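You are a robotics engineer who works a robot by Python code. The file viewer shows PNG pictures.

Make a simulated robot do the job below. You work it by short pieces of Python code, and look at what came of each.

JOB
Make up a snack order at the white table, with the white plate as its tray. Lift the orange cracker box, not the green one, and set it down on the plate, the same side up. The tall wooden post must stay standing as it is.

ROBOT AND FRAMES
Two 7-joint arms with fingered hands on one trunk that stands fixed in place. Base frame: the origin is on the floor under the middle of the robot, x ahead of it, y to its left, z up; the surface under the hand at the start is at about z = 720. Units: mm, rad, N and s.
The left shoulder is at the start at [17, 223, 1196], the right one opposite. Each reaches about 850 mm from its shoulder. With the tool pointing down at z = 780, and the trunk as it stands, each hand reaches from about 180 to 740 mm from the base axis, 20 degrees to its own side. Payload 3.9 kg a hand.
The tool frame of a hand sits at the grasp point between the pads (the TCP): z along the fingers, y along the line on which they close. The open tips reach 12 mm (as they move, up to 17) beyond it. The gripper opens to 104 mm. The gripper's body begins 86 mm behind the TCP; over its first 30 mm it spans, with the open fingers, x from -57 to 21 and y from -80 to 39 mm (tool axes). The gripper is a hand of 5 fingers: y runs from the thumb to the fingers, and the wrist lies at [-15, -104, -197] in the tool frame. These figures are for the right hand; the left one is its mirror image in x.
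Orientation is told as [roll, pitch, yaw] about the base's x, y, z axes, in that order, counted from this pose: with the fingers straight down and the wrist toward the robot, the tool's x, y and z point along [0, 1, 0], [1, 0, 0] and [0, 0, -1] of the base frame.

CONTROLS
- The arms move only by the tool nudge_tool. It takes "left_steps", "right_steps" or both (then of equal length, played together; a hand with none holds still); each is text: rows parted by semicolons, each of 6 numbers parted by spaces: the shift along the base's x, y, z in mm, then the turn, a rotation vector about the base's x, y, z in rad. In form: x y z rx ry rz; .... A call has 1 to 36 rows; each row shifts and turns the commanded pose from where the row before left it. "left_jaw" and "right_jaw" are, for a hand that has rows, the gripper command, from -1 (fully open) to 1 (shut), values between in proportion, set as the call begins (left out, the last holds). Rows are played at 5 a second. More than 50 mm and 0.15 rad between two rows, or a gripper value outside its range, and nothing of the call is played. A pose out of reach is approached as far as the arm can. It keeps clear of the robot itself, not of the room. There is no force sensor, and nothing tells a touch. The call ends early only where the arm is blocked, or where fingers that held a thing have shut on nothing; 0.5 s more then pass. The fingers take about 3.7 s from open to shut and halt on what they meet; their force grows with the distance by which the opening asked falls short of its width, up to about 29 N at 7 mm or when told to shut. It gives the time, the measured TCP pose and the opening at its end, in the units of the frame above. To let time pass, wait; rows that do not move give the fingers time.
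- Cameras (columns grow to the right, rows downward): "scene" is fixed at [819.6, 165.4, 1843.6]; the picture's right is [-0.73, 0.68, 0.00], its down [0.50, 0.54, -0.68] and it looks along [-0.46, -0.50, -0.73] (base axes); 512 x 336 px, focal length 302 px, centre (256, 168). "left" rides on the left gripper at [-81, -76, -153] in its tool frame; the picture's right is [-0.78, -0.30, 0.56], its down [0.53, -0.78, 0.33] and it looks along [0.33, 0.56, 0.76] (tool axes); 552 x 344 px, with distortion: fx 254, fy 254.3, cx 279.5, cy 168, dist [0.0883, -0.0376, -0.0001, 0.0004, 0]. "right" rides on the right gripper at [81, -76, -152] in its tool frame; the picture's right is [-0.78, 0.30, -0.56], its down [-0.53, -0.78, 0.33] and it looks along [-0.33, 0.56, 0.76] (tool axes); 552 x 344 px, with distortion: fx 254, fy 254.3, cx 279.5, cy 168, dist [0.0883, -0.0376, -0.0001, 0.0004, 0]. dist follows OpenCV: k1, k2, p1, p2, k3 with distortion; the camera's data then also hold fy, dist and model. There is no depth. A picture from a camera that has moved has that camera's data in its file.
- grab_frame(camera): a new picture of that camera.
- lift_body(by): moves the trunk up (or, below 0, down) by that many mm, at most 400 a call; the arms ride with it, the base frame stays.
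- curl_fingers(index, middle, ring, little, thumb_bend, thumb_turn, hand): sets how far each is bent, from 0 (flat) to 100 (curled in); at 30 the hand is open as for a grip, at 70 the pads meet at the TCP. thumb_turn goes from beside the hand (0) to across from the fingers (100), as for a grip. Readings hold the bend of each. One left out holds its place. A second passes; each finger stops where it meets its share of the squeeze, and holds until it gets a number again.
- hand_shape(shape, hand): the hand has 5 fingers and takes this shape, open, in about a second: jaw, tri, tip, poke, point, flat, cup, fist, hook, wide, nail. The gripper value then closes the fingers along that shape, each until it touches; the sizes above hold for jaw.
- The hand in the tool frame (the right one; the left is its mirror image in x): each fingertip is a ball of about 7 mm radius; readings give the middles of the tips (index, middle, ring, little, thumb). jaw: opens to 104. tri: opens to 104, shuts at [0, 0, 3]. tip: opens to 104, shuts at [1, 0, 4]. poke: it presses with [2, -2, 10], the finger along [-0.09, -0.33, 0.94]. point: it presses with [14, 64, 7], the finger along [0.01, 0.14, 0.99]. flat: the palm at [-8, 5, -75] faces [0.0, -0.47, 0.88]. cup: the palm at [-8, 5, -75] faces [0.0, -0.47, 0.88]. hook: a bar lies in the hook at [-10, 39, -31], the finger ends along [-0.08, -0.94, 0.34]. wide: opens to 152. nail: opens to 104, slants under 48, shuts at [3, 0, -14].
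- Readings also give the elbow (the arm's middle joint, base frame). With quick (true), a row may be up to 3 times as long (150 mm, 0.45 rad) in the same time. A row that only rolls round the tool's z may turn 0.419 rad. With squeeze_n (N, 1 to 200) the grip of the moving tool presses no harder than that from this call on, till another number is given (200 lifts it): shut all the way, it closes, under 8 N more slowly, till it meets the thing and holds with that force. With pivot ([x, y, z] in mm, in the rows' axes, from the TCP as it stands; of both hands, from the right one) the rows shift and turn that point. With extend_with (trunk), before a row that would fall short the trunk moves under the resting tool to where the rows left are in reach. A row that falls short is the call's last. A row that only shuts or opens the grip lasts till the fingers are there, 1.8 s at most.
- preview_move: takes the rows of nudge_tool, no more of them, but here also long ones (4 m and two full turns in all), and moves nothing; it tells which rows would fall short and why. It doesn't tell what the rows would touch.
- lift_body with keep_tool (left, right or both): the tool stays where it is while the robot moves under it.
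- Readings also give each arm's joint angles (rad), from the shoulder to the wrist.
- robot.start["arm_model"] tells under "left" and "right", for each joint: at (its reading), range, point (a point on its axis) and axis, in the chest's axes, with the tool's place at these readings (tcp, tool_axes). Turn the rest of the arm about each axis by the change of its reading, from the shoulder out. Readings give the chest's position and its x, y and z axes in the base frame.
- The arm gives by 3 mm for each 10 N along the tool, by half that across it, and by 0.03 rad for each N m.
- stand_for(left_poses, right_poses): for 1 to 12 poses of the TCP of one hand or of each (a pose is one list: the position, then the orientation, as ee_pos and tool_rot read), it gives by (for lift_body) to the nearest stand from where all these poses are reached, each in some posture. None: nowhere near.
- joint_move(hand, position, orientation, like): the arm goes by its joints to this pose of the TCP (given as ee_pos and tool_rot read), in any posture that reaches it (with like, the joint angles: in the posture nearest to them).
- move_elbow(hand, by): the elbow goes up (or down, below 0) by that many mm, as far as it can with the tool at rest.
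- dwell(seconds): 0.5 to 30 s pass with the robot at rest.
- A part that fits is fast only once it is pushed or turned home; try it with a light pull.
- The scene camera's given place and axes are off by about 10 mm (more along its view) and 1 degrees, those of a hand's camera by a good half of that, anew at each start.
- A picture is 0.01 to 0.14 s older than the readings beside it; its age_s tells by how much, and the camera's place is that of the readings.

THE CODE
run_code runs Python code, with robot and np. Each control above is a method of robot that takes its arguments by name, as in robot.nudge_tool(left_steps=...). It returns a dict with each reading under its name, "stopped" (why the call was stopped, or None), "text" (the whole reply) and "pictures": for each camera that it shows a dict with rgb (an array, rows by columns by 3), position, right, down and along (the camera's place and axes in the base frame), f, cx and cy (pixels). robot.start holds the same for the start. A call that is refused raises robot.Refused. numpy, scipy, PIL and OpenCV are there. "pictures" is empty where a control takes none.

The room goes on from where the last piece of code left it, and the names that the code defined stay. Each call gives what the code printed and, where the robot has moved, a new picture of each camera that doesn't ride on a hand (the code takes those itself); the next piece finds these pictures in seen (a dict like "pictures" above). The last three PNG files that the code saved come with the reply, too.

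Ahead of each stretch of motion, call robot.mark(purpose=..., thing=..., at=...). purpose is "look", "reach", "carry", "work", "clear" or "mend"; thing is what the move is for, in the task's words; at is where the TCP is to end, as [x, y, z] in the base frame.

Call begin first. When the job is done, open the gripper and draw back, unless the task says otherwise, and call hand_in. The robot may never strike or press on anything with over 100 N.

Request:
begin()

```text
The code runs in /workdir/runs/start0.
time_s: 0.0
left_ee_pos: [299.1, -15.1, 1495.1]
left_tool_rot: [0.001, 0.002, 0.001]
left_width: 103.4
left_shape: jaw
left_bend: [30.0, 30.0, 30.0, 30.0, 30.0, 97.0]
left_fingertips: [[-5.8, 58.2, 2.7], [10.0, 58.8, 4.3], [27.7, 60.1, 0.1], [43.1, 56.8, -19.5], [-0.5, -58.7, 2.1]]
left_joint angles: [2.719, 0.073, -1.368, 1.0, 1.878, -2.011, 1.047]
left_elbow: [156.3, 229.2, 1495.9]
right_ee_pos: [355.3, -471.1, 1444.6]
right_tool_rot: [0.001, -0.001, 0.001]
right_width: 103.5
right_shape: jaw
right_bend: [30.0, 30.0, 30.0, 30.0, 30.0, 97.0]
right_fingertips: [[6.4, 57.9, 2.8], [-11.0, 58.8, 3.8], [-28.2, 58.6, -0.1], [-42.7, 56.6, -19.2], [-0.2, -58.7, 2.0]]
right_joint angles: [-0.019, 2.307, 0.651, 1.037, 2.131, -1.698, -0.026]
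right_elbow: [40.4, -455.8, 1424.9]
trunk travel left (down, up): [-311.0, 81.0]
chest position: [-23.2, -1.6, 1194.5]
chest axes: [[0.9997, 0.0001, -0.0246], [0.0, 1.0, 0.002], [0.0246, -0.002, 0.9997]]
at 0 s; pictures: scene
```

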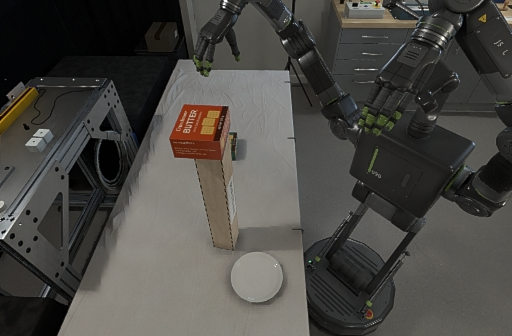

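```python
from PIL import Image
import cv2
print(robot.start.keys())
P={}
for c in ['scene','left','right']:
    r=robot.grab_frame(camera=c)
    p=r['pictures'][c]; P[c]=p
    print(c,{k:v for k,v in p.items() if k!='rgb'})
    im=Image.fromarray(p['rgb']); im=im.resize((im.width*3,im.height*3),Image.LANCZOS); im.save(c+'.png')
print(robot.start['arm_model'])
```

```text
dict_keys(['stopped', 'text', 'time_s', 'left_ee_pos', 'left_tool_rot', 'left_width', 'left_shape', 'left_bend', 'left_fingertips', 'left_joint angles', 'left_elbow', 'right_ee_pos', 'right_tool_rot', 'right_width', 'right_shape', 'right_bend', 'right_fingertips', 'right_joint angles', 'right_elbow', 'trunk travel left (down, up)', 'chest position', 'chest axes', 'pictures', 'arm_model'])
scene {'position': array([ 819.6,  165.4, 1843.6]), 'right': array([-0.7337,  0.6795,  0.    ]), 'down': array([ 0.4963,  0.5359, -0.6829]), 'along': array([-0.464 , -0.5011, -0.7305]), 'f': 301.9, 'cx': 256.0, 'cy': 168.0, 'age_s': 0.085}
left {'position': array([ 224.3,  -96.1, 1648.4]), 'right': array([-0.2963, -0.7763, -0.5563]), 'down': array([-0.7772,  0.5345, -0.3319]), 'along': array([ 0.5551,  0.3341, -0.7618]), 'f': 254.0, 'cx': 279.5, 'cy': 168.0, 'fy': 254.3, 'dist': array([ 0.0883, -0.0376, -0.0001,  0.0004,  0.    ]), 'model': 'radial', 'age_s': 0.1}
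right {'position': array([ 278.9, -389.3, 1595.1]), 'right': array([ 0.2961, -0.7758,  0.5572]), 'down': array([-0.7765, -0.5352, -0.3325]), 'along': array([ 0.5562, -0.3343, -0.7609]), 'f': 254.0, 'cx': 279.5, 'cy': 168.0, 'fy': 254.3, 'dist': array([ 0.0883, -0.0376, -0.0001,  0.0004,  0.    ]), 'model': 'radial', 'age_s': 0.082}
{'left': {'at': [2.71957, 0.07418, -1.36869, 1.00077, 1.8771, -2.0101, 1.04702], 'range': [[-1.15192, 2.96706], [-0.40143, 2.56563], [-2.56563, 2.56563], [0.03491, 2.51327], [-2.86234, 2.86234], [-2.00713, 2.00713], [-3.00197, 3.00197]], 'point': [[40.5, 156.0, 0.3], [40.5, 225.5, 0.2], [80.7, 232.9, 89.5], [171.4, 230.8, 301.1], [188.8, 167.0, 374.5], [207.6, 6.3, 501.5], [241.7, 6.2, 458.4]], 'axis': [[0.0, -1.0, 0.002], [-0.9121, 0.0009, 0.41], [-0.4089, -0.0758, -0.9094], [0.8996, -0.2011, -0.3877], [-0.0915, 0.7813, -0.6174], [-0.6785, -0.5027, -0.5357], [-0.6208, 0.0025, 0.784]], 'slides': [False, False, False, False, False, False, False], 'tcp': [316.8, -9.3, 306.9], 'tool_axes': [[-0.0008, 1.0, -0.0038], [0.9997, 0.0008, 0.024], [0.024, -0.0038, -0.9997]]}, 'right': {'at': [-0.01868, 2.30802, 0.65136, 1.03638, 2.13087, -1.69786, -0.02688], 'range': [[-1.15192, 2.96706], [-0.40143, 2.56563], [-2.56563, 2.56563], [0.03491, 2.51327], [-2.86234, 2.86234], [-2.00713, 2.00713], [-3.00197, 3.00197]], 'point': [[40.5, -151.1, 0.9], [40.5, -220.6, 1.1], [41.7, -293.3, 67.3], [60.7, -454.6, 230.4], [120.3, -473.9, 306.8], [263.9, -479.0, 454.0], [298.1, -479.1, 410.9]], 'axis': [[0.0, -1.0, 0.002], [-0.9998, 0.0001, 0.019], [0.0128, -0.739, 0.6736], [-0.5949, 0.5359, 0.5991], [0.6981, -0.025, 0.7156], [-0.0215, -0.9997, -0.0139], [0.6214, -0.0025, -0.7835]], 'slides': [False, False, False, False, False, False, False], 'tcp': [373.2, -464.6, 259.3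], 'tool_axes': [[0.0005, 1.0, -0.0028], [0.9997, -0.0004, 0.0248], [0.0248, -0.0029, -0.9997]]}}
at 0 s; pictures: scene.png, left.png, right.png
```

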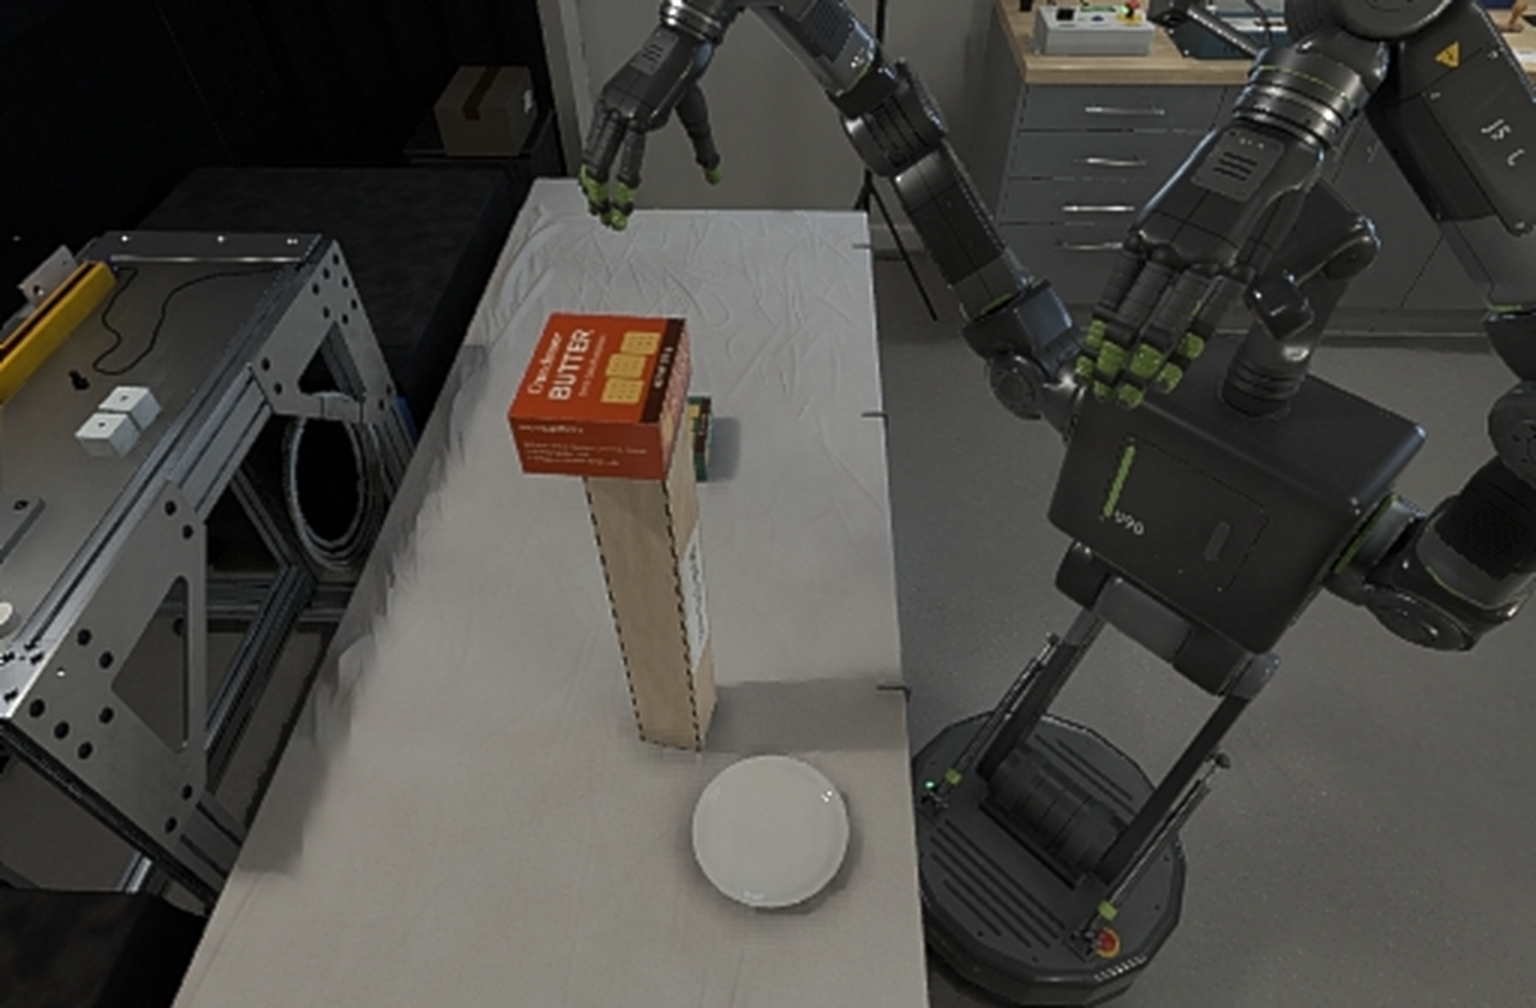

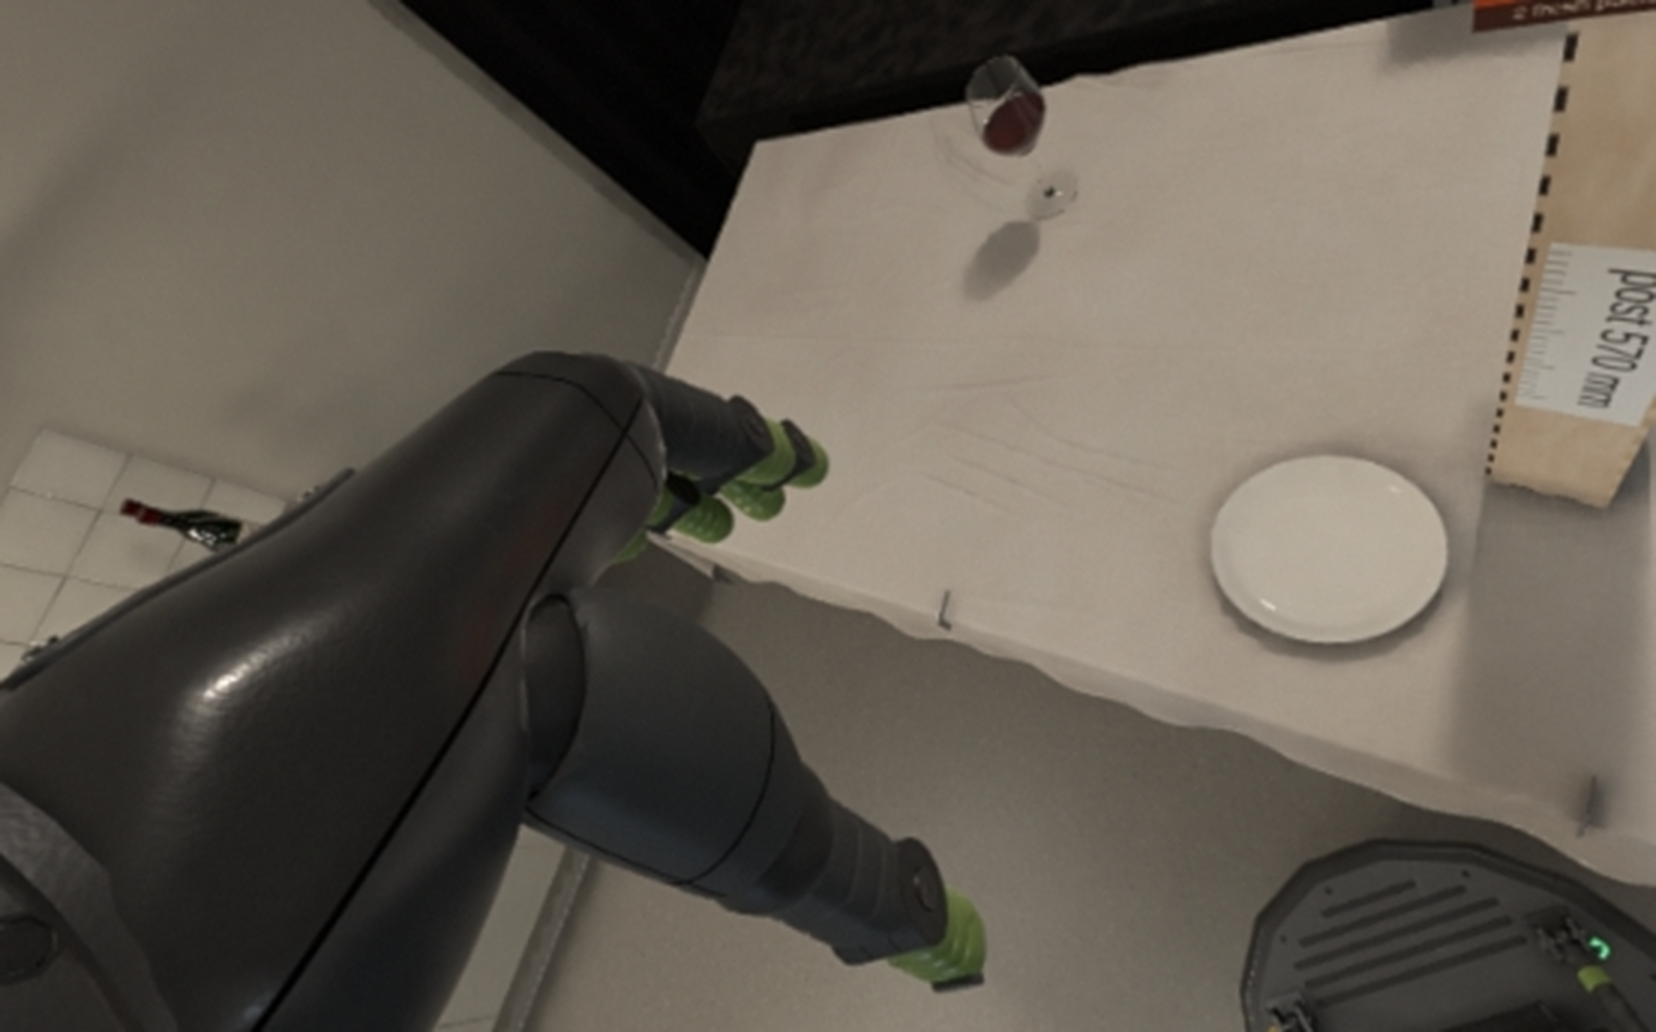

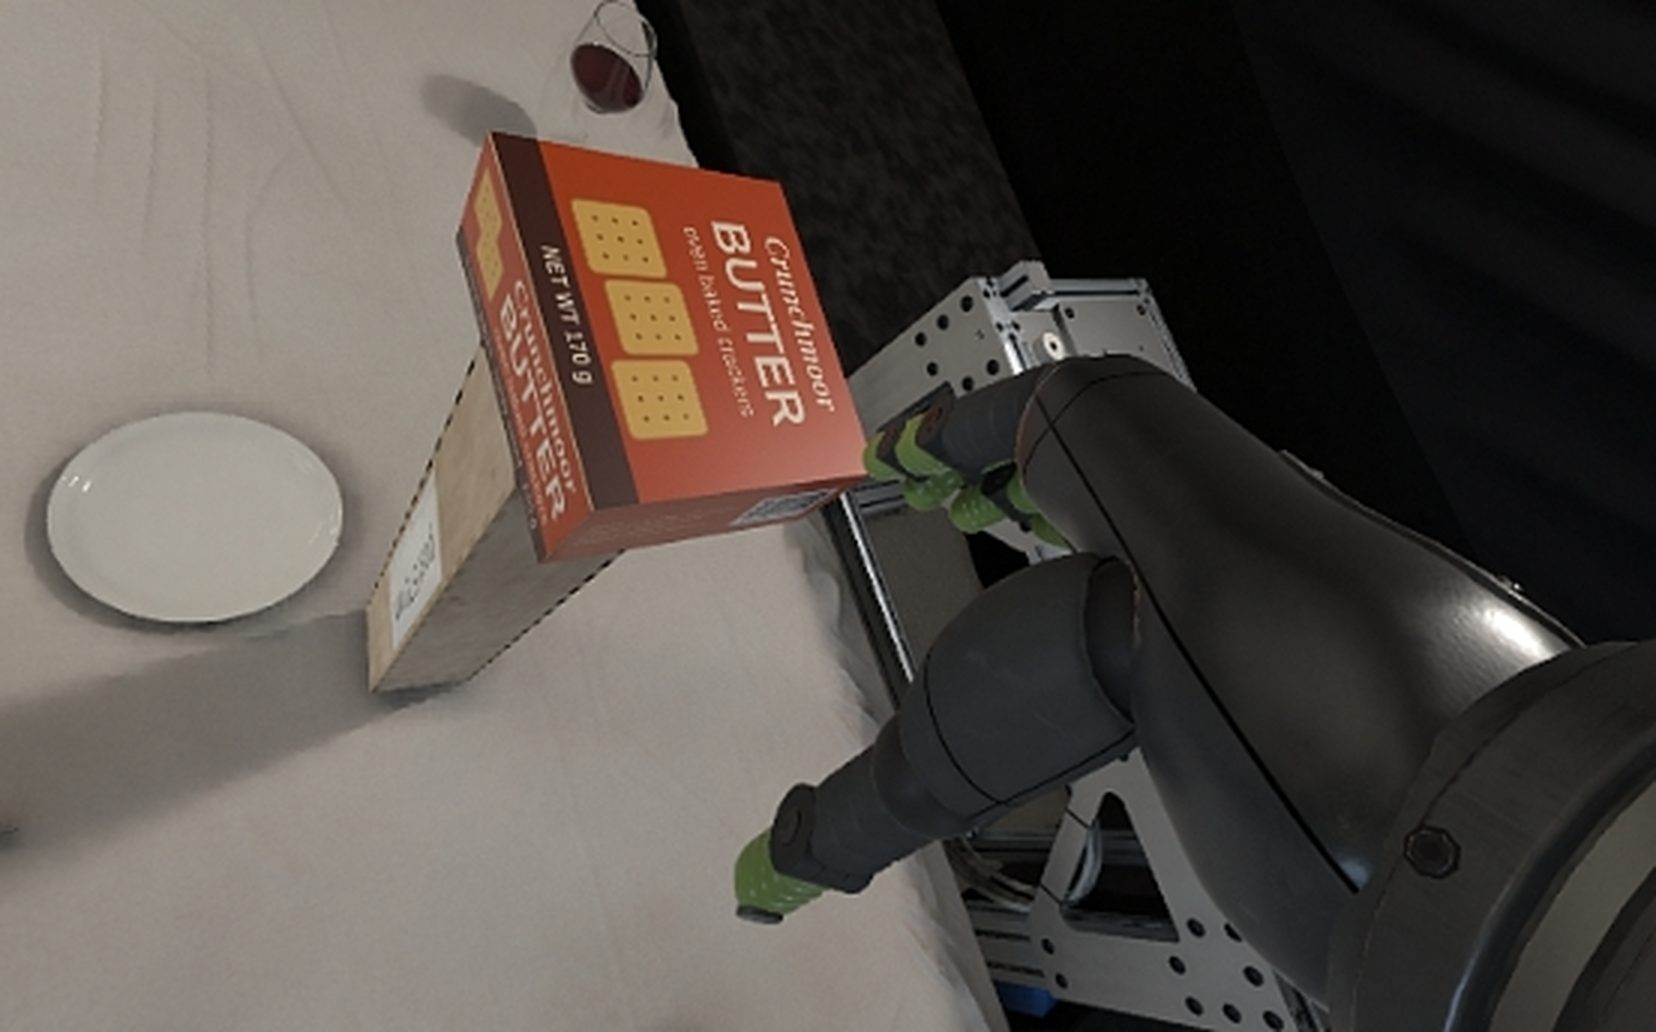

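```python
def ray(p,u,v):
    if 'dist' in p:
        K=np.array([[p['f'],0,p['cx']],[0,p['fy'],p['cy']],[0,0,1]])
        x,y=cv2.undistortPoints(np.array([[[u,v]]],float),K,np.array(p['dist']))[0,0]
    else:
        x,y=(u-p['cx'])/p['f'],(v-p['cy'])/p['f']
    d=np.array(p['along'])+x*np.array(p['right'])+y*np.array(p['down'])
    return np.array(p['position'],float),d/np.linalg.norm(d)
def atz(p,u,v,z):
    o,d=ray(p,u,v); return o+d*(z-o[2])/d[2]
def proj(p,X):
    X=np.atleast_2d(X)-p['position']
    c=np.stack([X@p['right'],X@p['down'],X@p['along']],1)
    x,y=c[:,0]/c[:,2],c[:,1]/c[:,2]
    if 'dist' in p:
        k1,k2,p1,p2,k3=p['dist']; r2=x*x+y*y; s=1+k1*r2+k2*r2*r2
        x,y=x*s+2*p1*x*y+p2*(r2+2*x*x), y*s+p1*(r2+2*y*y)+2*p2*x*y
    return np.stack([p['cx']+p['f']*x,p['cy']+p.get('fy',p['f'])*y],1)
def tri(obs):
    A=np.zeros((3,3));b=np.zeros(3)
    rs=[ray(*o) for o in obs]
    for o,d in rs:
        M=np.eye(3)-np.outer(d,d);A+=M;b+=M@o
    X=np.linalg.solve(A,b)
    return X,[np.linalg.norm(np.cross(X-o,d)) for o,d in rs]
def crop(p,x0,y0,x1,y1,s,name,grid=10,gamma=1.0):
    a=p['rgb'][y0:y1,x0:x1]
    a=(255*(a/255.)**gamma).astype(np.uint8)
    im=cv2.resize(a,None,fx=s,fy=s,interpolation=cv2.INTER_CUBIC)
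    im=np.ascontiguousarray(im)
    for x in range((x0//grid+1)*grid,x1,grid):
        X=int((x-x0+.5)*s); cv2.line(im,(X,0),(X,8),(0,255,255),1); cv2.putText(im,str(x),(X-12,20),0,.4,(0,255,255),1)
        for y in range((y0//grid+1)*grid,y1,grid):
            cv2.circle(im,(X,int((y-y0+.5)*s)),1,(0,255,255),-1)
    for y in range((y0//grid+1)*grid,y1,grid):
        Y=int((y-y0+.5)*s); cv2.line(im,(0,Y),(8,Y),(0,255,255),1); cv2.putText(im,str(y),(10,Y+4),0,.4,(0,255,255),1)
    Image.fromarray(im).save(name)
crop(P['scene'],160,95,250,175,12,'a.png')
crop(P['right'],140,30,305,200,6,'b.png')
crop(P['scene'],195,215,300,310,10,'c.png')
```

```text
at 0 s; pictures: a.png, b.png, c.png
```

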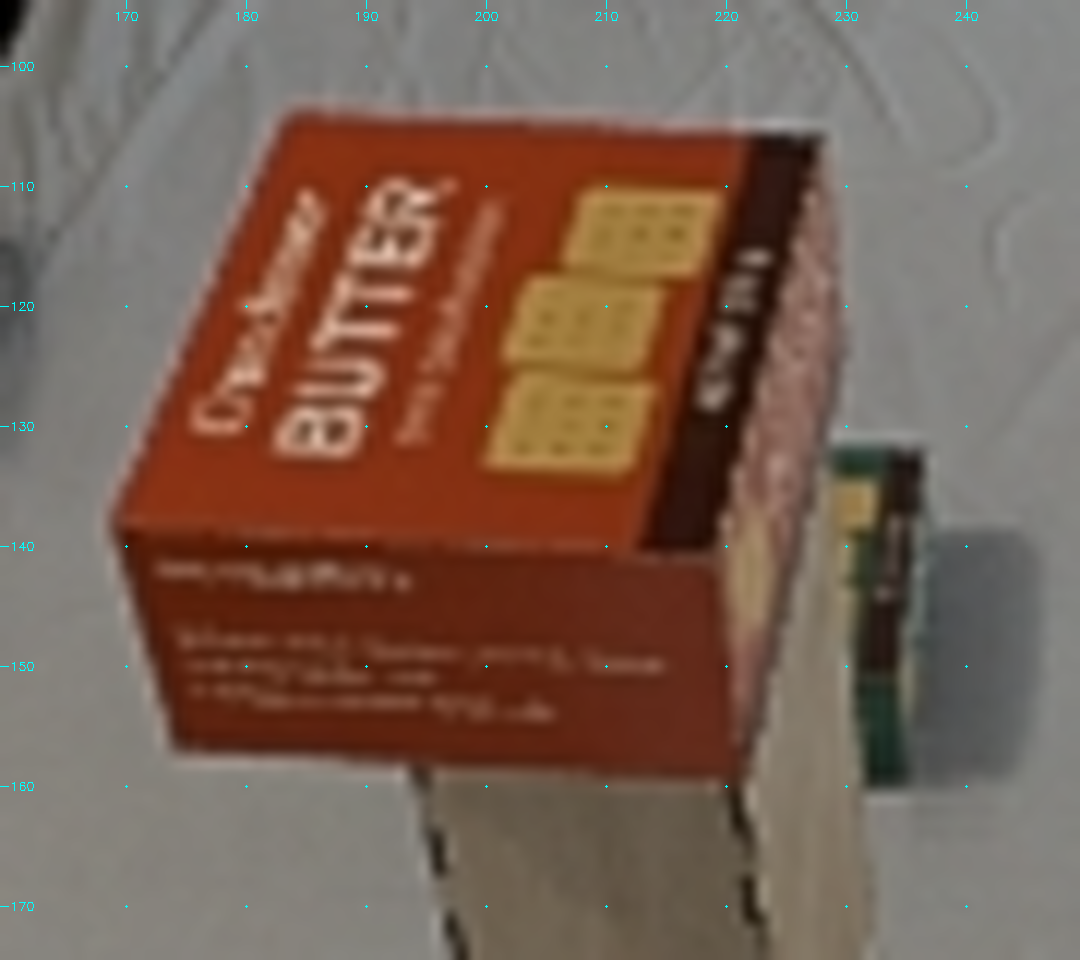

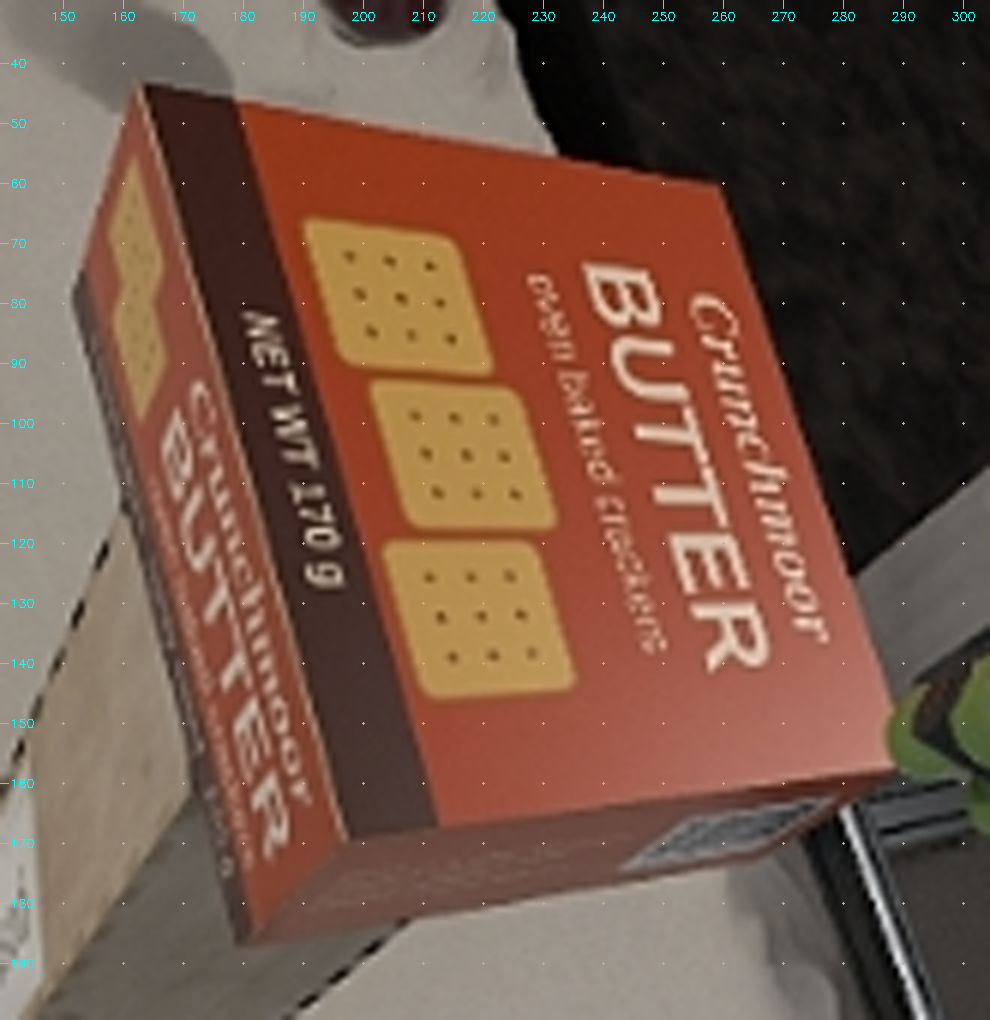

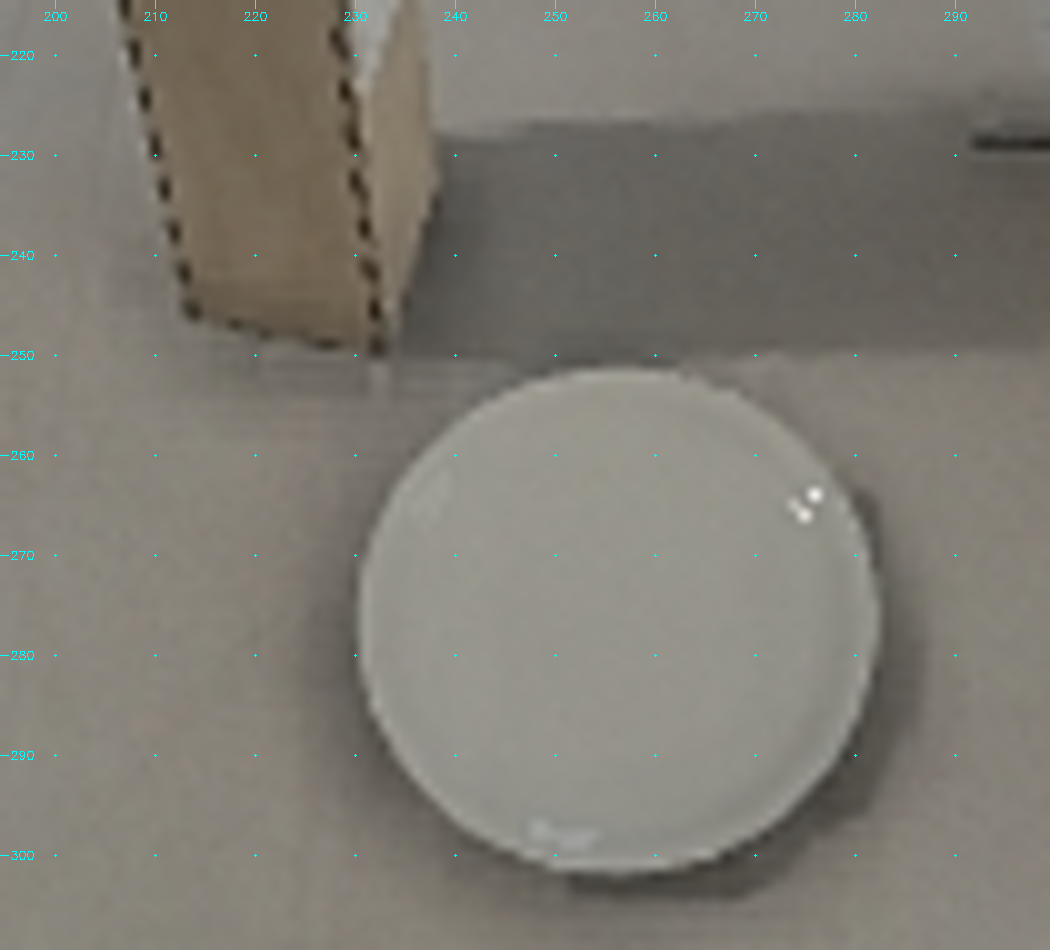

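```python
np.set_printoptions(precision=1,suppress=True)
S,L,R=P['scene'],P['left'],P['right']
pts={'A':[(S,183.3,103.7),(R,290,157.7)],
'B':[(S,228,105.5),(R,197.3,169.5)],
'C':[(S,219.3,140.5),(R,163,43.3)],
'D':[(S,168.7,138.3),(R,259.5,60.5)],
'Cb':[(S,221.3,159.5),(R,151.5,78),(L,491,10.3)],
'cr1':[(S,207,129.7),(R,206.2,79.2)],
'cr2':[(S,208,121.6),(R,217.3,105.3)],
'cr3':[(S,213,113.8),(R,219.7,132.2)],
'postC':[(S,232.8,250),(R,121.8,202),(L,496,160)],
'postB':[(S,238.7,232),(R,123.5,230.3),(L,535,168.5)],
'plate':[(S,256.3,276.5),(R,65,172),(L,443,182.5)],
}
X={}
for k,o in pts.items():
    X[k],e=tri(o); print(k,X[k],np.array(e))
for a,b in ['AB','BC','CD','DA']: print(a,b,np.linalg.norm(X[a]-X[b]),X[b]-X[a])
crop(R,0,120,180,245,6,'a.png')
crop(L,390,0,552,225,5,'b.png')
```

```text
A [ 483.7 -505.4 1343.8] [3.6 3.6]
B [ 398.  -410.3 1344.4] [3.3 3.3]
C [ 508.2 -309.2 1346. ] [3.5 3.5]
D [ 594.5 -404.8 1345.4] [4.9 4.9]
Cb [ 508.1 -310.  1281.1] [4.3 2.  3.1]
cr1 [ 504.8 -364.9 1345.2] [3.8 3.8]
cr2 [ 482.5 -391.1 1344.6] [4. 4.]
cr3 [ 452.2 -409.3 1344.6] [4. 4.]
postC [ 486.3 -338.3  718.9] [3.4 4.8 3.1]
postB [ 418.1 -385.2  725.1] [6.4 6.1 2.4]
plate [ 492.4 -188.9  731.3] [3.3 3.7 6.5]
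A B 127.99837582144458 [-85.7  95.    0.6]
B C 149.56587791726184 [110.2 101.1   1.5]
C D 128.79255842374826 [ 86.3 -95.6  -0.6]
D A 149.60663463780412 [-110.8 -100.5   -1.5]
at 0 s; pictures: a.png, b.png
```

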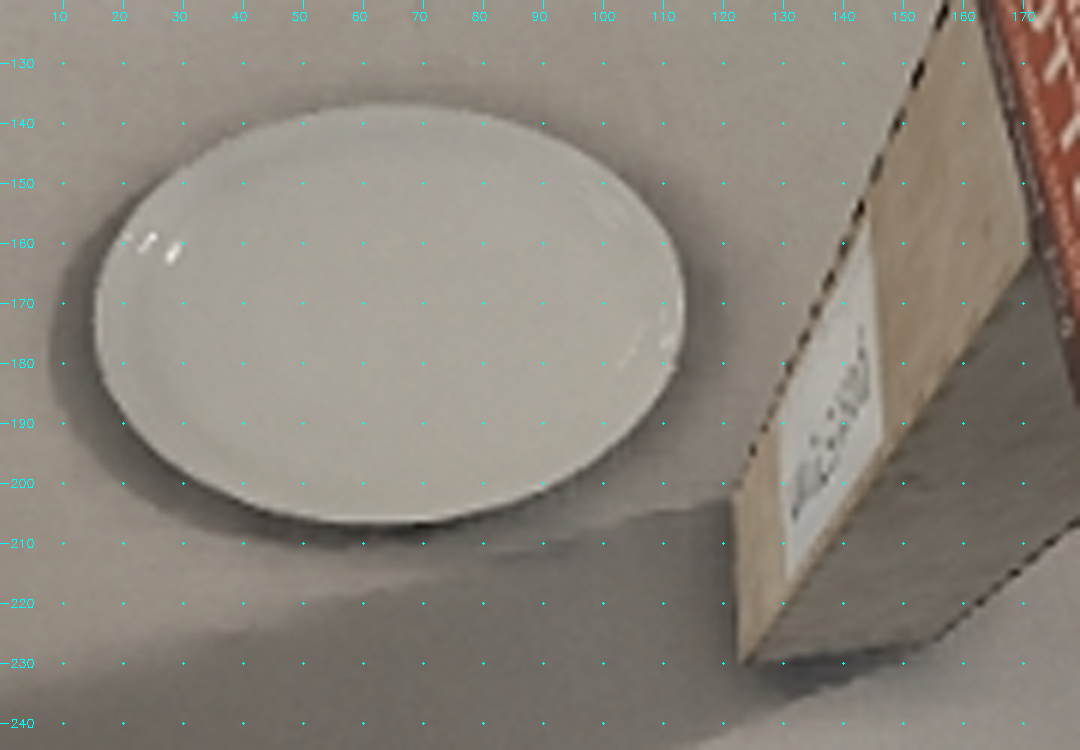

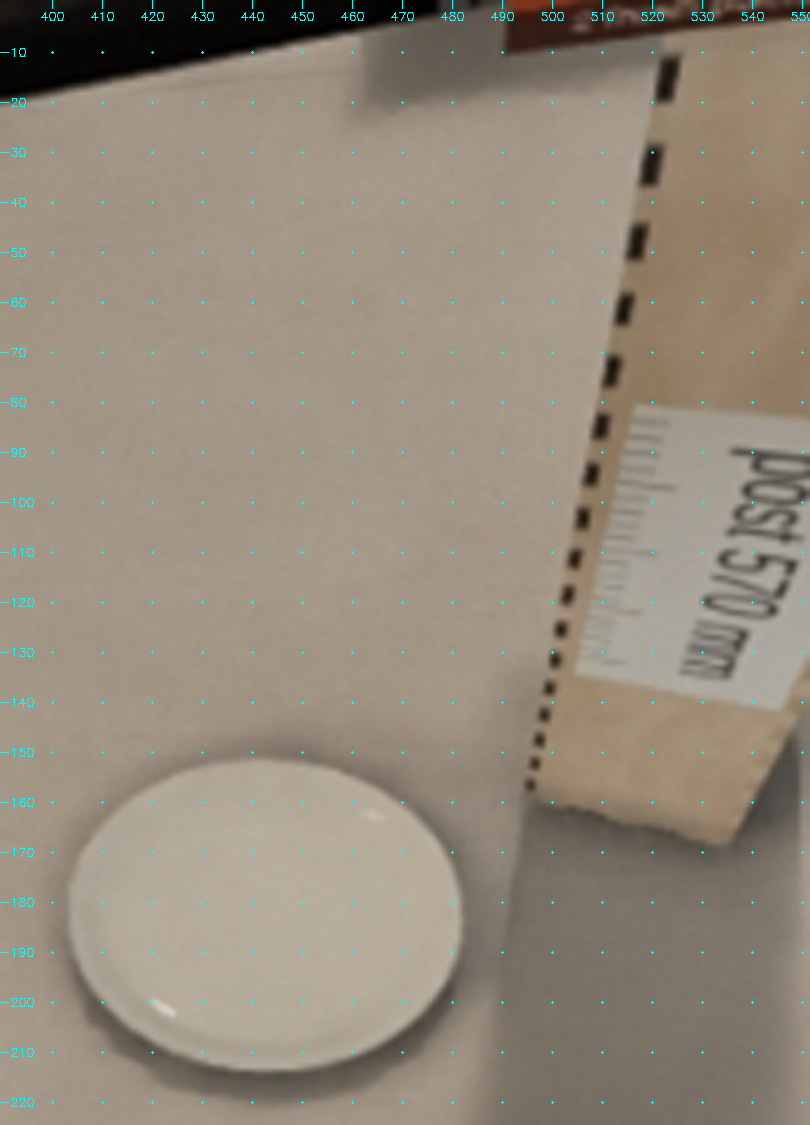

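```python
def rows(a): return '; '.join(' '.join(f'{v:.4f}' for v in r) for r in a)
yaw=np.radians(-47.7)
for yend in [0,-0.4,yaw]:
    a=[[141,64,-50,0,0,yaw],[0,0,-80,0,0,0],[0,0,40,0,0,0],[-4,218,0,0,0,yend-yaw],[0,0,-300,0,0,0],[0,0,-295,0,0,0]]
    r=robot.preview_move(right_steps=rows(a)); print(yend,r['text']); print(r.keys())
print(robot.stand_for(right_poses=[[496,-407,1395,0,0,yaw],[496,-407,1315,0,0,yaw],[492,-189,1350,0,0,0],[492,-189,760,0,0,0]])['text'])
```

```text
0 right hand would fall short: row 6 (row 6: joint 1, 2 at its end (1 is at the shoulder); short by 117.0 mm and 0.0 rad; another posture of the arm reaches the last pose; with extend_with the robot looks for a place from which the rows are in reach)
right fingertips at the last pose, as now bent (base frame): [[551.0, -181.0, 757.0], [552.0, -198.0, 756.0], [552.0, -215.0, 760.0], [550.0, -230.0, 779.0], [434.0, -187.0, 758.0]]
dict_keys(['stopped', 'text', 'right hand would fall short', 'right fingertips at the last pose, as now bent (base frame)', 'pictures'])
-0.4 right hand would fall short: row 4, 6 (row 4: joint 2 at its end (1 is at the shoulder); short by 42.0 mm and 0.087 rad; another posture of the arm reaches the last pose; with extend_with the robot looks for a place from which the rows are in reach)
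right fingertips at the last pose, as now bent (base frame): [[549.0, -204.0, 757.0], [543.0, -220.0, 756.0], [537.0, -236.0, 760.0], [529.0, -249.0, 779.0], [439.0, -164.0, 758.0]]
dict_keys(['stopped', 'text', 'right hand would fall short', 'right fingertips at the last pose, as now bent (base frame)', 'pictures'])
-0.8325220532012952 right hand would fall short: row 4, 5, 6 (row 4: joint 2, 6 at its end (1 is at the shoulder); short by 89.0 mm and 0.0 rad; another posture of the arm reaches the last pose; with extend_with the robot looks for a place from which the rows are in reach)
right fingertips at the last pose, as now bent (base frame): [[537.0, -226.0, 757.0], [525.0, -238.0, 756.0], [512.0, -249.0, 760.0], [500.0, -258.0, 779.0], [453.0, -143.0, 758.0]]
dict_keys(['stopped', 'text', 'right hand would fall short', 'right fingertips at the last pose, as now bent (base frame)', 'pictures'])
by: 0.0
at 0 s; pictures: scene
```

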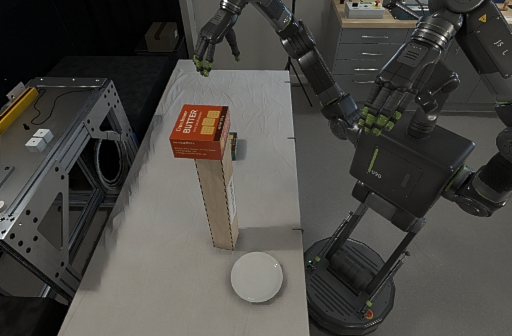

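```python
from scipy.spatial.transform import Rotation as Rot
from scipy.optimize import least_squares
AM=robot.start['arm_model']
chest_p=np.array(robot.start['chest position']); chest_R=np.array(robot.start['chest axes']).T
R0=np.array([[0,1,0],[1,0,0],[0,0,-1.]]).T
def toolR(rpy): return Rot.from_euler('xyz',rpy).as_matrix()@R0
def rodr(a,t):
    K=np.array([[0,-a[2],a[1]],[a[2],0,-a[0]],[-a[1],a[0],0]])
    return np.eye(3)+np.sin(t)*K+(1-np.cos(t))*K@K
def fk(q,h='right',dz=0):
    m=AM[h]; Rm=np.eye(3); t=np.zeros(3); pts=[]
    for i in range(7):
        a=np.array(m['axis'][i]); a=a/np.linalg.norm(a); p=np.array(m['point'][i])
        pts.append(Rm@p+t)
        Ri=rodr(a,q[i]-m['at'][i])
        t=t+Rm@(p-Ri@p); Rm=Rm@Ri
    tcp=Rm@np.array(m['tcp'])+t
    Rt=Rm@np.array(m['tool_axes']).T
    cp=chest_p+[0,0,dz]
    return chest_R@tcp+cp, chest_R@Rt, np.array(pts)@chest_R.T+cp
np.set_printoptions(precision=2,suppress=True,linewidth=160)
q0=np.array(robot.start['right_joint angles']); ql0=np.array(robot.start['left_joint angles'])
print(fk(q0)); print(fk(ql0,'left'))
def ik(pos,Rt,qi,h='right',dz=0,w=0.5,marg=0.02):
    rg=np.array(AM[h]['range']); lo,hi=rg[:,0]+marg,rg[:,1]-marg
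    qi=np.clip(qi,lo+1e-6,hi-1e-6)
    def f(q):
        p,Rr,_=fk(q,h,dz)
        return np.r_[p-pos,300*Rot.from_matrix(Rr@Rt.T).as_rotvec(),w*(q-qi)]
    s=least_squares(f,qi,bounds=(lo,hi),max_nfev=60)
    return s.x,np.linalg.norm(s.fun[:6])
rng=np.random.default_rng(0)
rg=np.array(AM['right']['range'])
for name,pos,rpy in [('grasp',[496,-407,1315],[0,0,yaw]),('place0',[492,-189,760],[0,0,0]),('placeY',[492,-189,760],[0,0,yaw])]:
    sols=[]
    for i in range(40):
        q,e=ik(np.array(pos),toolR(rpy),rng.uniform(rg[:,0],rg[:,1]))
        if e<1: sols.append(np.r_[q,fk(q)[2][3]])
    sols=np.array(sols); print(name); print(sols[np.argsort(sols[:,0])])
```

```text
(array([ 356.34, -466.84, 1443.06]), array([[ 0.,  1., -0.],
       [ 1., -0.,  0.],
       [ 0., -0., -1.]]), array([[  17.31, -152.7 , 1194.1 ],
       [  17.31, -222.2 , 1194.16],
       [  20.16, -295.1 , 1260.09],
       [  43.22, -456.89, 1422.18],
       [ 104.75, -476.38, 1496.98],
       [ 252.06, -481.84, 1640.45],
       [ 285.14, -481.81, 1596.49]]))
(array([ 300.79,  -11.89, 1493.18]), array([[ 0.,  1., -0.],
       [ 1., -0., -0.],
       [-0., -0., -1.]]), array([[  17.3 ,  154.4 , 1194.12],
       [  17.29,  223.9 , 1194.15],
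       [  59.73,  231.01, 1282.44],
       [ 155.72,  228.23, 1491.69],
       [ 174.91,  164.26, 1564.49],
       [ 196.79,    3.28, 1690.64],
       [ 229.73,    3.27, 1646.65]]))
grasp
[[  -0.94    2.29    1.69    1.32    1.16   -1.99    1.05  205.   -456.46 1327.01]
 [  -0.84    2.28    1.51    1.32    1.26   -1.92    1.08  192.16 -456.84 1342.91]
 [  -0.5     2.37    0.92    1.32   -1.55    1.65   -2.02  150.53 -439.04 1401.48]
 [  -0.45    2.4     0.82    1.32    1.65   -1.6     1.11  143.85 -432.33 1412.29]
 [  -0.39    2.44    0.71    1.32    1.73   -1.54    1.11  136.69 -423.16 1424.61]
 [  -0.31    2.55    0.49    1.32   -1.25    1.41   -2.07  123.88 -398.41 1449.78]
 [  -0.31    2.55    0.49    1.32    1.9    -1.41    1.07  123.87 -398.41 1449.78]
 [  -0.31    2.55    0.49    1.32    1.9    -1.41    1.07  123.87 -398.41 1449.78]
 [   1.79   -0.18    0.7     1.32    1.82    1.87    2.9   332.66 -174.82 1271.65]
 [   2.2     0.86   -1.46    1.32    1.16   -1.99    1.05  205.   -456.37 1326.96]
 [   2.2     0.86   -1.46    1.32    1.16   -1.99    1.05  204.99 -456.37 1326.97]
 [   2.2     0.86   -1.46    1.32    1.16   -1.99    1.05  204.99 -456.38 1326.97]
 [   2.2     0.86   -1.46    1.32   -1.98    1.99   -2.09  204.98 -456.37 1327.  ]
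 [   2.2     0.86   -1.46    1.32   -1.98    1.99   -2.09  204.97 -456.37 1327.  ]
 [   2.41    0.85   -1.81    1.32   -1.79    1.84   -2.04  179.31 -454.71 1359.67]
 [   2.44   -0.38    1.85    1.32   -2.25   -1.18   -0.1   228.58 -118.   1422.61]
 [   2.57   -0.33    2.08    1.32   -2.47   -1.08    0.02  202.89 -132.26 1449.41]
 [   2.66    0.76   -2.24    1.32    1.61   -1.64    1.12  148.97 -437.55 1403.88]
 [   2.67    0.75   -2.28    1.32    1.63   -1.62    1.12  146.59 -435.24 1407.68]
 [   2.68   -0.25    2.29    1.32    0.42    1.01   -2.98  178.18 -154.56 1472.05]
 [   2.8    -0.13    2.55    1.32    0.09    0.96   -2.77  151.1  -191.49 1492.2 ]]
place0
[[   0.21   -0.02   -0.04    1.73   -0.04   -1.26    0.03   95.87 -214.55  875.55]
 [   0.21   -0.11    0.05    1.73   -0.08   -1.26   -0.07   95.69 -186.12  877.46]
 [   0.21   -0.12    0.06    1.73   -0.09   -1.26   -0.08   95.78 -183.54  877.79]
 [   0.21   -0.2     0.13    1.73   -0.13   -1.25   -0.17   97.32 -159.54  882.05]
 [   0.22    0.11   -0.16    1.73    0.03   -1.27    0.18   99.34 -254.05  877.93]
 [   0.26    0.28   -0.33    1.73    0.11   -1.25    0.38  109.83 -305.31  890.39]
 [   0.38    0.49   -0.6     1.73    0.23   -1.21    0.65  134.03 -366.7   923.54]
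 [   0.54    0.64   -0.88    1.73    0.31   -1.15    0.88  162.26 -406.64  964.57]
 [   0.54    0.65   -0.88    1.73    0.31   -1.15    0.88  162.47 -406.87  964.9 ]
 [   0.84    0.76   -1.31    1.73    0.4    -1.05    1.17  202.4  -434.21 1025.26]
 [   0.96    0.78   -1.48    1.73    0.42   -1.02    1.27  217.25 -437.7  1048.16]
 [   1.28    0.75   -1.92    1.73   -2.69    0.91   -1.59  255.77 -431.   1108.94]
 [   1.34    0.73   -2.      1.73    0.46   -0.89    1.6   262.94 -427.02 1120.43]
 [   1.34    0.73   -2.01    1.73   -2.68    0.88   -1.53  263.63 -426.59 1121.53]
 [   1.4     0.71   -2.09    1.73    0.46   -0.86    1.67  270.7  -421.62 1132.99]
 [   1.4     0.7    -2.1     1.73    0.46   -0.86    1.68  271.57 -420.96 1134.44]
 [   1.44    0.69   -2.15    1.73    0.46   -0.84    1.71  275.96 -417.27 1141.54]
 [   1.47    0.67   -2.2     1.73   -2.68    0.83   -1.38  280.78 -412.72 1149.42]
 [   1.48    0.67   -2.2     1.73   -2.68    0.83   -1.38  281.27 -412.23 1150.22]
 [   1.49    0.66   -2.23    1.73    0.46   -0.82    1.78  283.6  -409.82 1154.06]
 [   1.5     0.65   -2.25    1.73    0.46   -0.81    1.8   285.32 -407.94 1156.91]
 [   1.62    0.56   -2.43    1.73   -2.7     0.75   -1.17  301.8  -385.54 1184.4 ]
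 [   1.68    0.49   -2.55    1.73   -2.72    0.71   -1.04  311.96 -366.55 1201.72]
 [   1.68    0.49   -2.55    1.73    0.42   -0.71    2.1   311.99 -366.47 1201.8 ]]
placeY
[[   0.27   -0.27   -0.03    1.59   -0.74   -1.41    0.83  114.74 -135.47  892.95]
 [   0.28   -0.36    0.07    1.59   -0.82   -1.34    0.76  112.97 -107.46  901.88]
 [   0.28   -0.38    0.09    1.59   -0.83   -1.32    0.74  112.89 -101.84  904.12]
 [   0.28   -0.38    0.09    1.59   -0.83   -1.32    0.74  112.89 -101.84  904.12]
 [   0.28   -0.38    0.09    1.59   -0.83   -1.32    0.74  112.89 -101.84  904.12]
 [   0.28   -0.38    0.09    1.59    2.31    1.32   -2.4   112.92 -101.84  904.13]
 [   0.28   -0.38    0.09    1.59    2.31    1.32   -2.4   112.92 -101.84  904.14]
 [   0.3    -0.09   -0.22    1.59    2.56    1.53   -2.16  123.79 -188.39  885.51]
 [   0.34    0.05   -0.37    1.59   -0.44   -1.61    1.12  136.55 -231.54  888.49]
 [   0.39    0.16   -0.51    1.59   -0.31   -1.65    1.24  150.05 -264.45  896.95]
 [   0.4     0.17   -0.52    1.59    2.84    1.66   -1.89  151.51 -267.49  898.05]
 [   0.51    0.32   -0.75    1.59   -0.09   -1.7     1.46  178.07 -313.19  922.84]
 [   0.54    0.35   -0.79    1.59   -0.05   -1.7     1.49  183.29 -320.27  928.51]
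 [   0.74    0.48   -1.11    1.59    0.2    -1.68    1.74  219.73 -356.75  973.57]
 [   0.84    0.51   -1.26    1.59   -2.84    1.66   -1.31  235.33 -366.15  995.47]
 [   0.84    0.51   -1.26    1.59   -2.84    1.66   -1.31  235.33 -366.15  995.47]
 [   0.9     0.53   -1.35    1.59   -2.78    1.64   -1.25  244.92 -370.18 1009.7 ]
 [   1.22    0.53   -1.81    1.59   -2.51    1.5    -0.99  288.27 -369.58 1081.99]
 [   1.28    0.51   -1.89    1.59    0.68   -1.46    2.2   295.44 -365.84 1095.49]
 [   1.47    0.42   -2.18    1.59   -2.3     1.32   -0.79  318.8  -341.95 1144.4 ]
 [   1.49    0.41   -2.22    1.59    0.86   -1.3     2.37  321.43 -337.65 1150.62]
 [   1.52    0.39   -2.27    1.59   -2.25    1.27   -0.75  324.76 -331.45 1158.75]
 [   1.56    0.36   -2.33    1.59    0.92   -1.23    2.43  328.75 -322.65 1169.11]]
at 0 s; pictures: none, as the robot has not moved
```

```python
for px in [(289,71),(302,229),(308,335)]: print('edge',atz(S,*px,720))
for px in [(213,246.5),(232.8,250),(238.7,232)]: print('post S',atz(S,*px,720))
for px in [(121.8,202),(123.5,230.3),(155,226.5)]: print('post R',atz(R,*px,720))
print('glass',tri([(L,336,41),(R,202.5,26)]))
print('green',atz(S,235,160,720),atz(S,236.5,132,780))
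for yend in [-0.2,0,0.3,0.6]:
  for zend in [1070,1000,930]:
    a=[[141,64,-50,0,0,yaw],[0,0,-80,0,0,0],[0,0,35,0,0,0],[-4,218,0,0,0,yend-yaw],[0,0,-150,0,0,0],[0,0,zend-1200,0,0,0]]
    r=robot.preview_move(right_steps=rows(a)); print(yend,zend,r['text'].split('\n')[0][:200])
```

```text
edge [ -727.37 -1151.5    720.  ]
edge [ 204.4  -208.86  720.  ]
edge [499.39  76.57 720.  ]
post S [ 534.45 -401.97  720.  ]
post S [ 484.95 -334.78  720.  ]
post S [ 412.99 -382.02  720.  ]
post R [ 490.79 -339.57  720.  ]
post R [ 424.21 -388.36  720.  ]
post R [ 468.61 -454.72  720.  ]
glass (array([1182.36, -202.06,  847.34]), [np.float64(5.934199762005063), np.float64(5.934199762005292)])
green [ 147.53 -721.88  720.  ] [  39.94 -832.37  780.  ]
-0.2 1070 every row is in reach
-0.2 1000 every row is in reach
-0.2 930 every row is in reach
0 1070 every row is in reach
0 1000 every row is in reach
0 930 every row is in reach
0.3 1070 every row is in reach
0.3 1000 every row is in reach
0.3 930 every row is in reach
0.6 1070 every row is in reach
0.6 1000 every row is in reach
0.6 930 every row is in reach
at 0 s; pictures: scene
```

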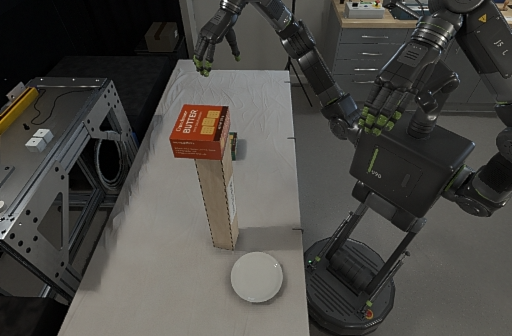

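```python
post_c=np.array([478,-395.])
def family(pos,rpy,dz=0):
    out=[]
    for q1 in np.arange(-1.13,0.6,0.2):
        def f(x):
            p,Rr,_=fk(np.r_[q1,x],'right',dz)
            return np.r_[p-pos,300*Rot.from_matrix(Rr@toolR(rpy).T).as_rotvec()]
        s=least_squares(f,[2.2,1.2,1.6,1.2,-1.2,0.8],bounds=(rg[1:,0],rg[1:,1]),max_nfev=60)
        if np.linalg.norm(s.fun)<1:
            q=np.r_[q1,s.x]; pts=fk(q,'right',dz)[2]
            seg=np.concatenate([np.linspace(pts[i],pts[i+1],10) for i in range(6)])
            out.append(np.r_[q,pts[3],pts[5],np.linalg.norm(seg[:,:2]-post_c,axis=1).min()])
    return np.array(out)
for ye in [0,0.3]:
  for z in [1350,1200,1070,1000,930]:
    print(ye,z); print(family(np.array([492,-189,z]),[0,0,ye]))
```

```text
0 1350
[[  -0.93    2.53    1.81    1.38    1.5    -1.78    0.76  243.18 -393.38 1359.8   387.59 -204.01 1547.33  179.92]
 [  -0.73    2.52    1.48    1.38    1.7    -1.61    0.75  209.22 -396.45 1395.55  387.59 -204.01 1547.33  191.13]
 [  -0.53    2.56    1.15    1.38    1.92   -1.43    0.71  174.22 -385.63 1431.69  387.59 -204.01 1547.33  199.44]]
0 1200
[[  -1.13    2.33    1.68    1.8     1.4    -1.56    0.99  236.56 -445.42 1293.45  387.6  -204.   1397.33  170.23]
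 [  -0.93    2.34    1.42    1.8     1.51   -1.41    1.    215.92 -444.86 1331.01  387.6  -204.   1397.33  177.97]
 [  -0.73    2.38    1.15    1.8     1.62   -1.25    1.    194.04 -435.69 1370.06  387.6  -204.   1397.33  186.81]
 [  -0.53    2.47    0.86    1.8     1.77   -1.06    0.98  168.86 -413.2  1413.93  387.6  -204.   1397.33  197.15]]
0 1070
[[  -1.13    2.27    1.3     1.99    1.24   -1.23    1.2   226.21 -460.25 1280.47  387.6  -204.   1267.34  171.  ]
 [  -0.93    2.33    1.04    1.99    1.31   -1.08    1.25  217.18 -448.37 1323.2   387.6  -204.   1267.34  176.5 ]
 [  -0.73    2.44    0.77    1.99    1.39   -0.89    1.3   205.92 -422.13 1373.61  387.6  -203.99 1267.34  185.89]]
0 1000
[[  -1.13    2.31    1.06    2.02    1.09   -1.05    1.36  234.94 -452.61 1279.64  387.61 -203.99 1197.34  168.84]
 [  -0.93    2.42    0.79    2.02    1.13   -0.88    1.46  233.34 -428.76 1329.88  387.61 -203.99 1197.34  174.74]]
0 930
[[  -1.13    2.42    0.81    1.99    0.9    -0.87    1.6   256.83 -427.57 1284.79  387.61 -203.98 1127.34  164.85]]
0.3 1350
[[  -1.13    2.56    2.15    1.34    1.42   -1.86    0.46  271.58 -388.56 1318.39  396.68 -234.2  1547.32  156.49]
 [  -0.93    2.49    1.8     1.34    1.65   -1.67    0.46  236.93 -405.63 1355.02  396.68 -234.2  1547.32  163.8 ]
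 [  -0.73    2.48    1.46    1.34    1.86   -1.5     0.43  204.45 -407.78 1389.83  396.68 -234.2  1547.32  170.41]
 [  -0.53    2.53    1.12    1.34    2.08   -1.33    0.36  171.28 -396.45 1425.85  396.68 -234.2  1547.32  176.35]]
0.3 1200
[[  -1.13    2.28    1.67    1.77    1.54   -1.4     0.65  224.78 -458.65 1287.99  396.69 -234.19 1397.33  156.83]
 [  -0.93    2.28    1.4     1.77    1.65   -1.26    0.64  205.8  -457.79 1323.47  396.69 -234.2  1397.33  161.98]
 [  -0.73    2.32    1.13    1.77    1.77   -1.11    0.62  185.99 -449.08 1360.96  396.69 -234.2  1397.32  167.1 ]
 [  -0.53    2.42    0.83    1.77    1.94   -0.93    0.56  163.42 -427.66 1404.37  396.68 -234.2  1397.32  173.45]]
0.3 1070
[[  -1.13    2.21    1.29    1.95    1.37   -1.05    0.81  211.81 -474.32 1273.92  396.69 -234.19 1267.33  157.25]
 [  -0.93    2.26    1.03    1.95    1.44   -0.91    0.84  204.42 -463.87 1313.9   396.69 -234.19 1267.33  160.99]
 [  -0.73    2.37    0.75    1.95    1.54   -0.72    0.86  195.8  -440.3  1362.46  396.69 -234.19 1267.33  166.58]]
0.3 1000
[[  -1.13    2.24    1.06    1.98    1.21   -0.86    0.95  219.68 -468.42 1272.76  396.69 -234.19 1197.33  156.14]
 [  -0.93    2.34    0.78    1.98    1.25   -0.69    1.04  219.94 -447.61 1320.19  396.69 -234.18 1197.33  159.81]
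 [  -0.73    2.56    0.46    1.98    1.27   -0.42    1.21  221.05 -395.41 1384.53  396.7  -234.18 1197.34  169.66]]
0.3 930
[[  -1.13    2.34    0.8     1.96    0.98   -0.65    1.21  241.68 -446.67 1278.01  396.7  -234.18 1127.34  153.89]
 [  -0.93    2.55    0.47    1.96    0.86   -0.43    1.54  254.18 -396.49 1340.    396.7  -234.17 1127.34  160.69]]
at 0 s; pictures: none, as the robot has not moved
```

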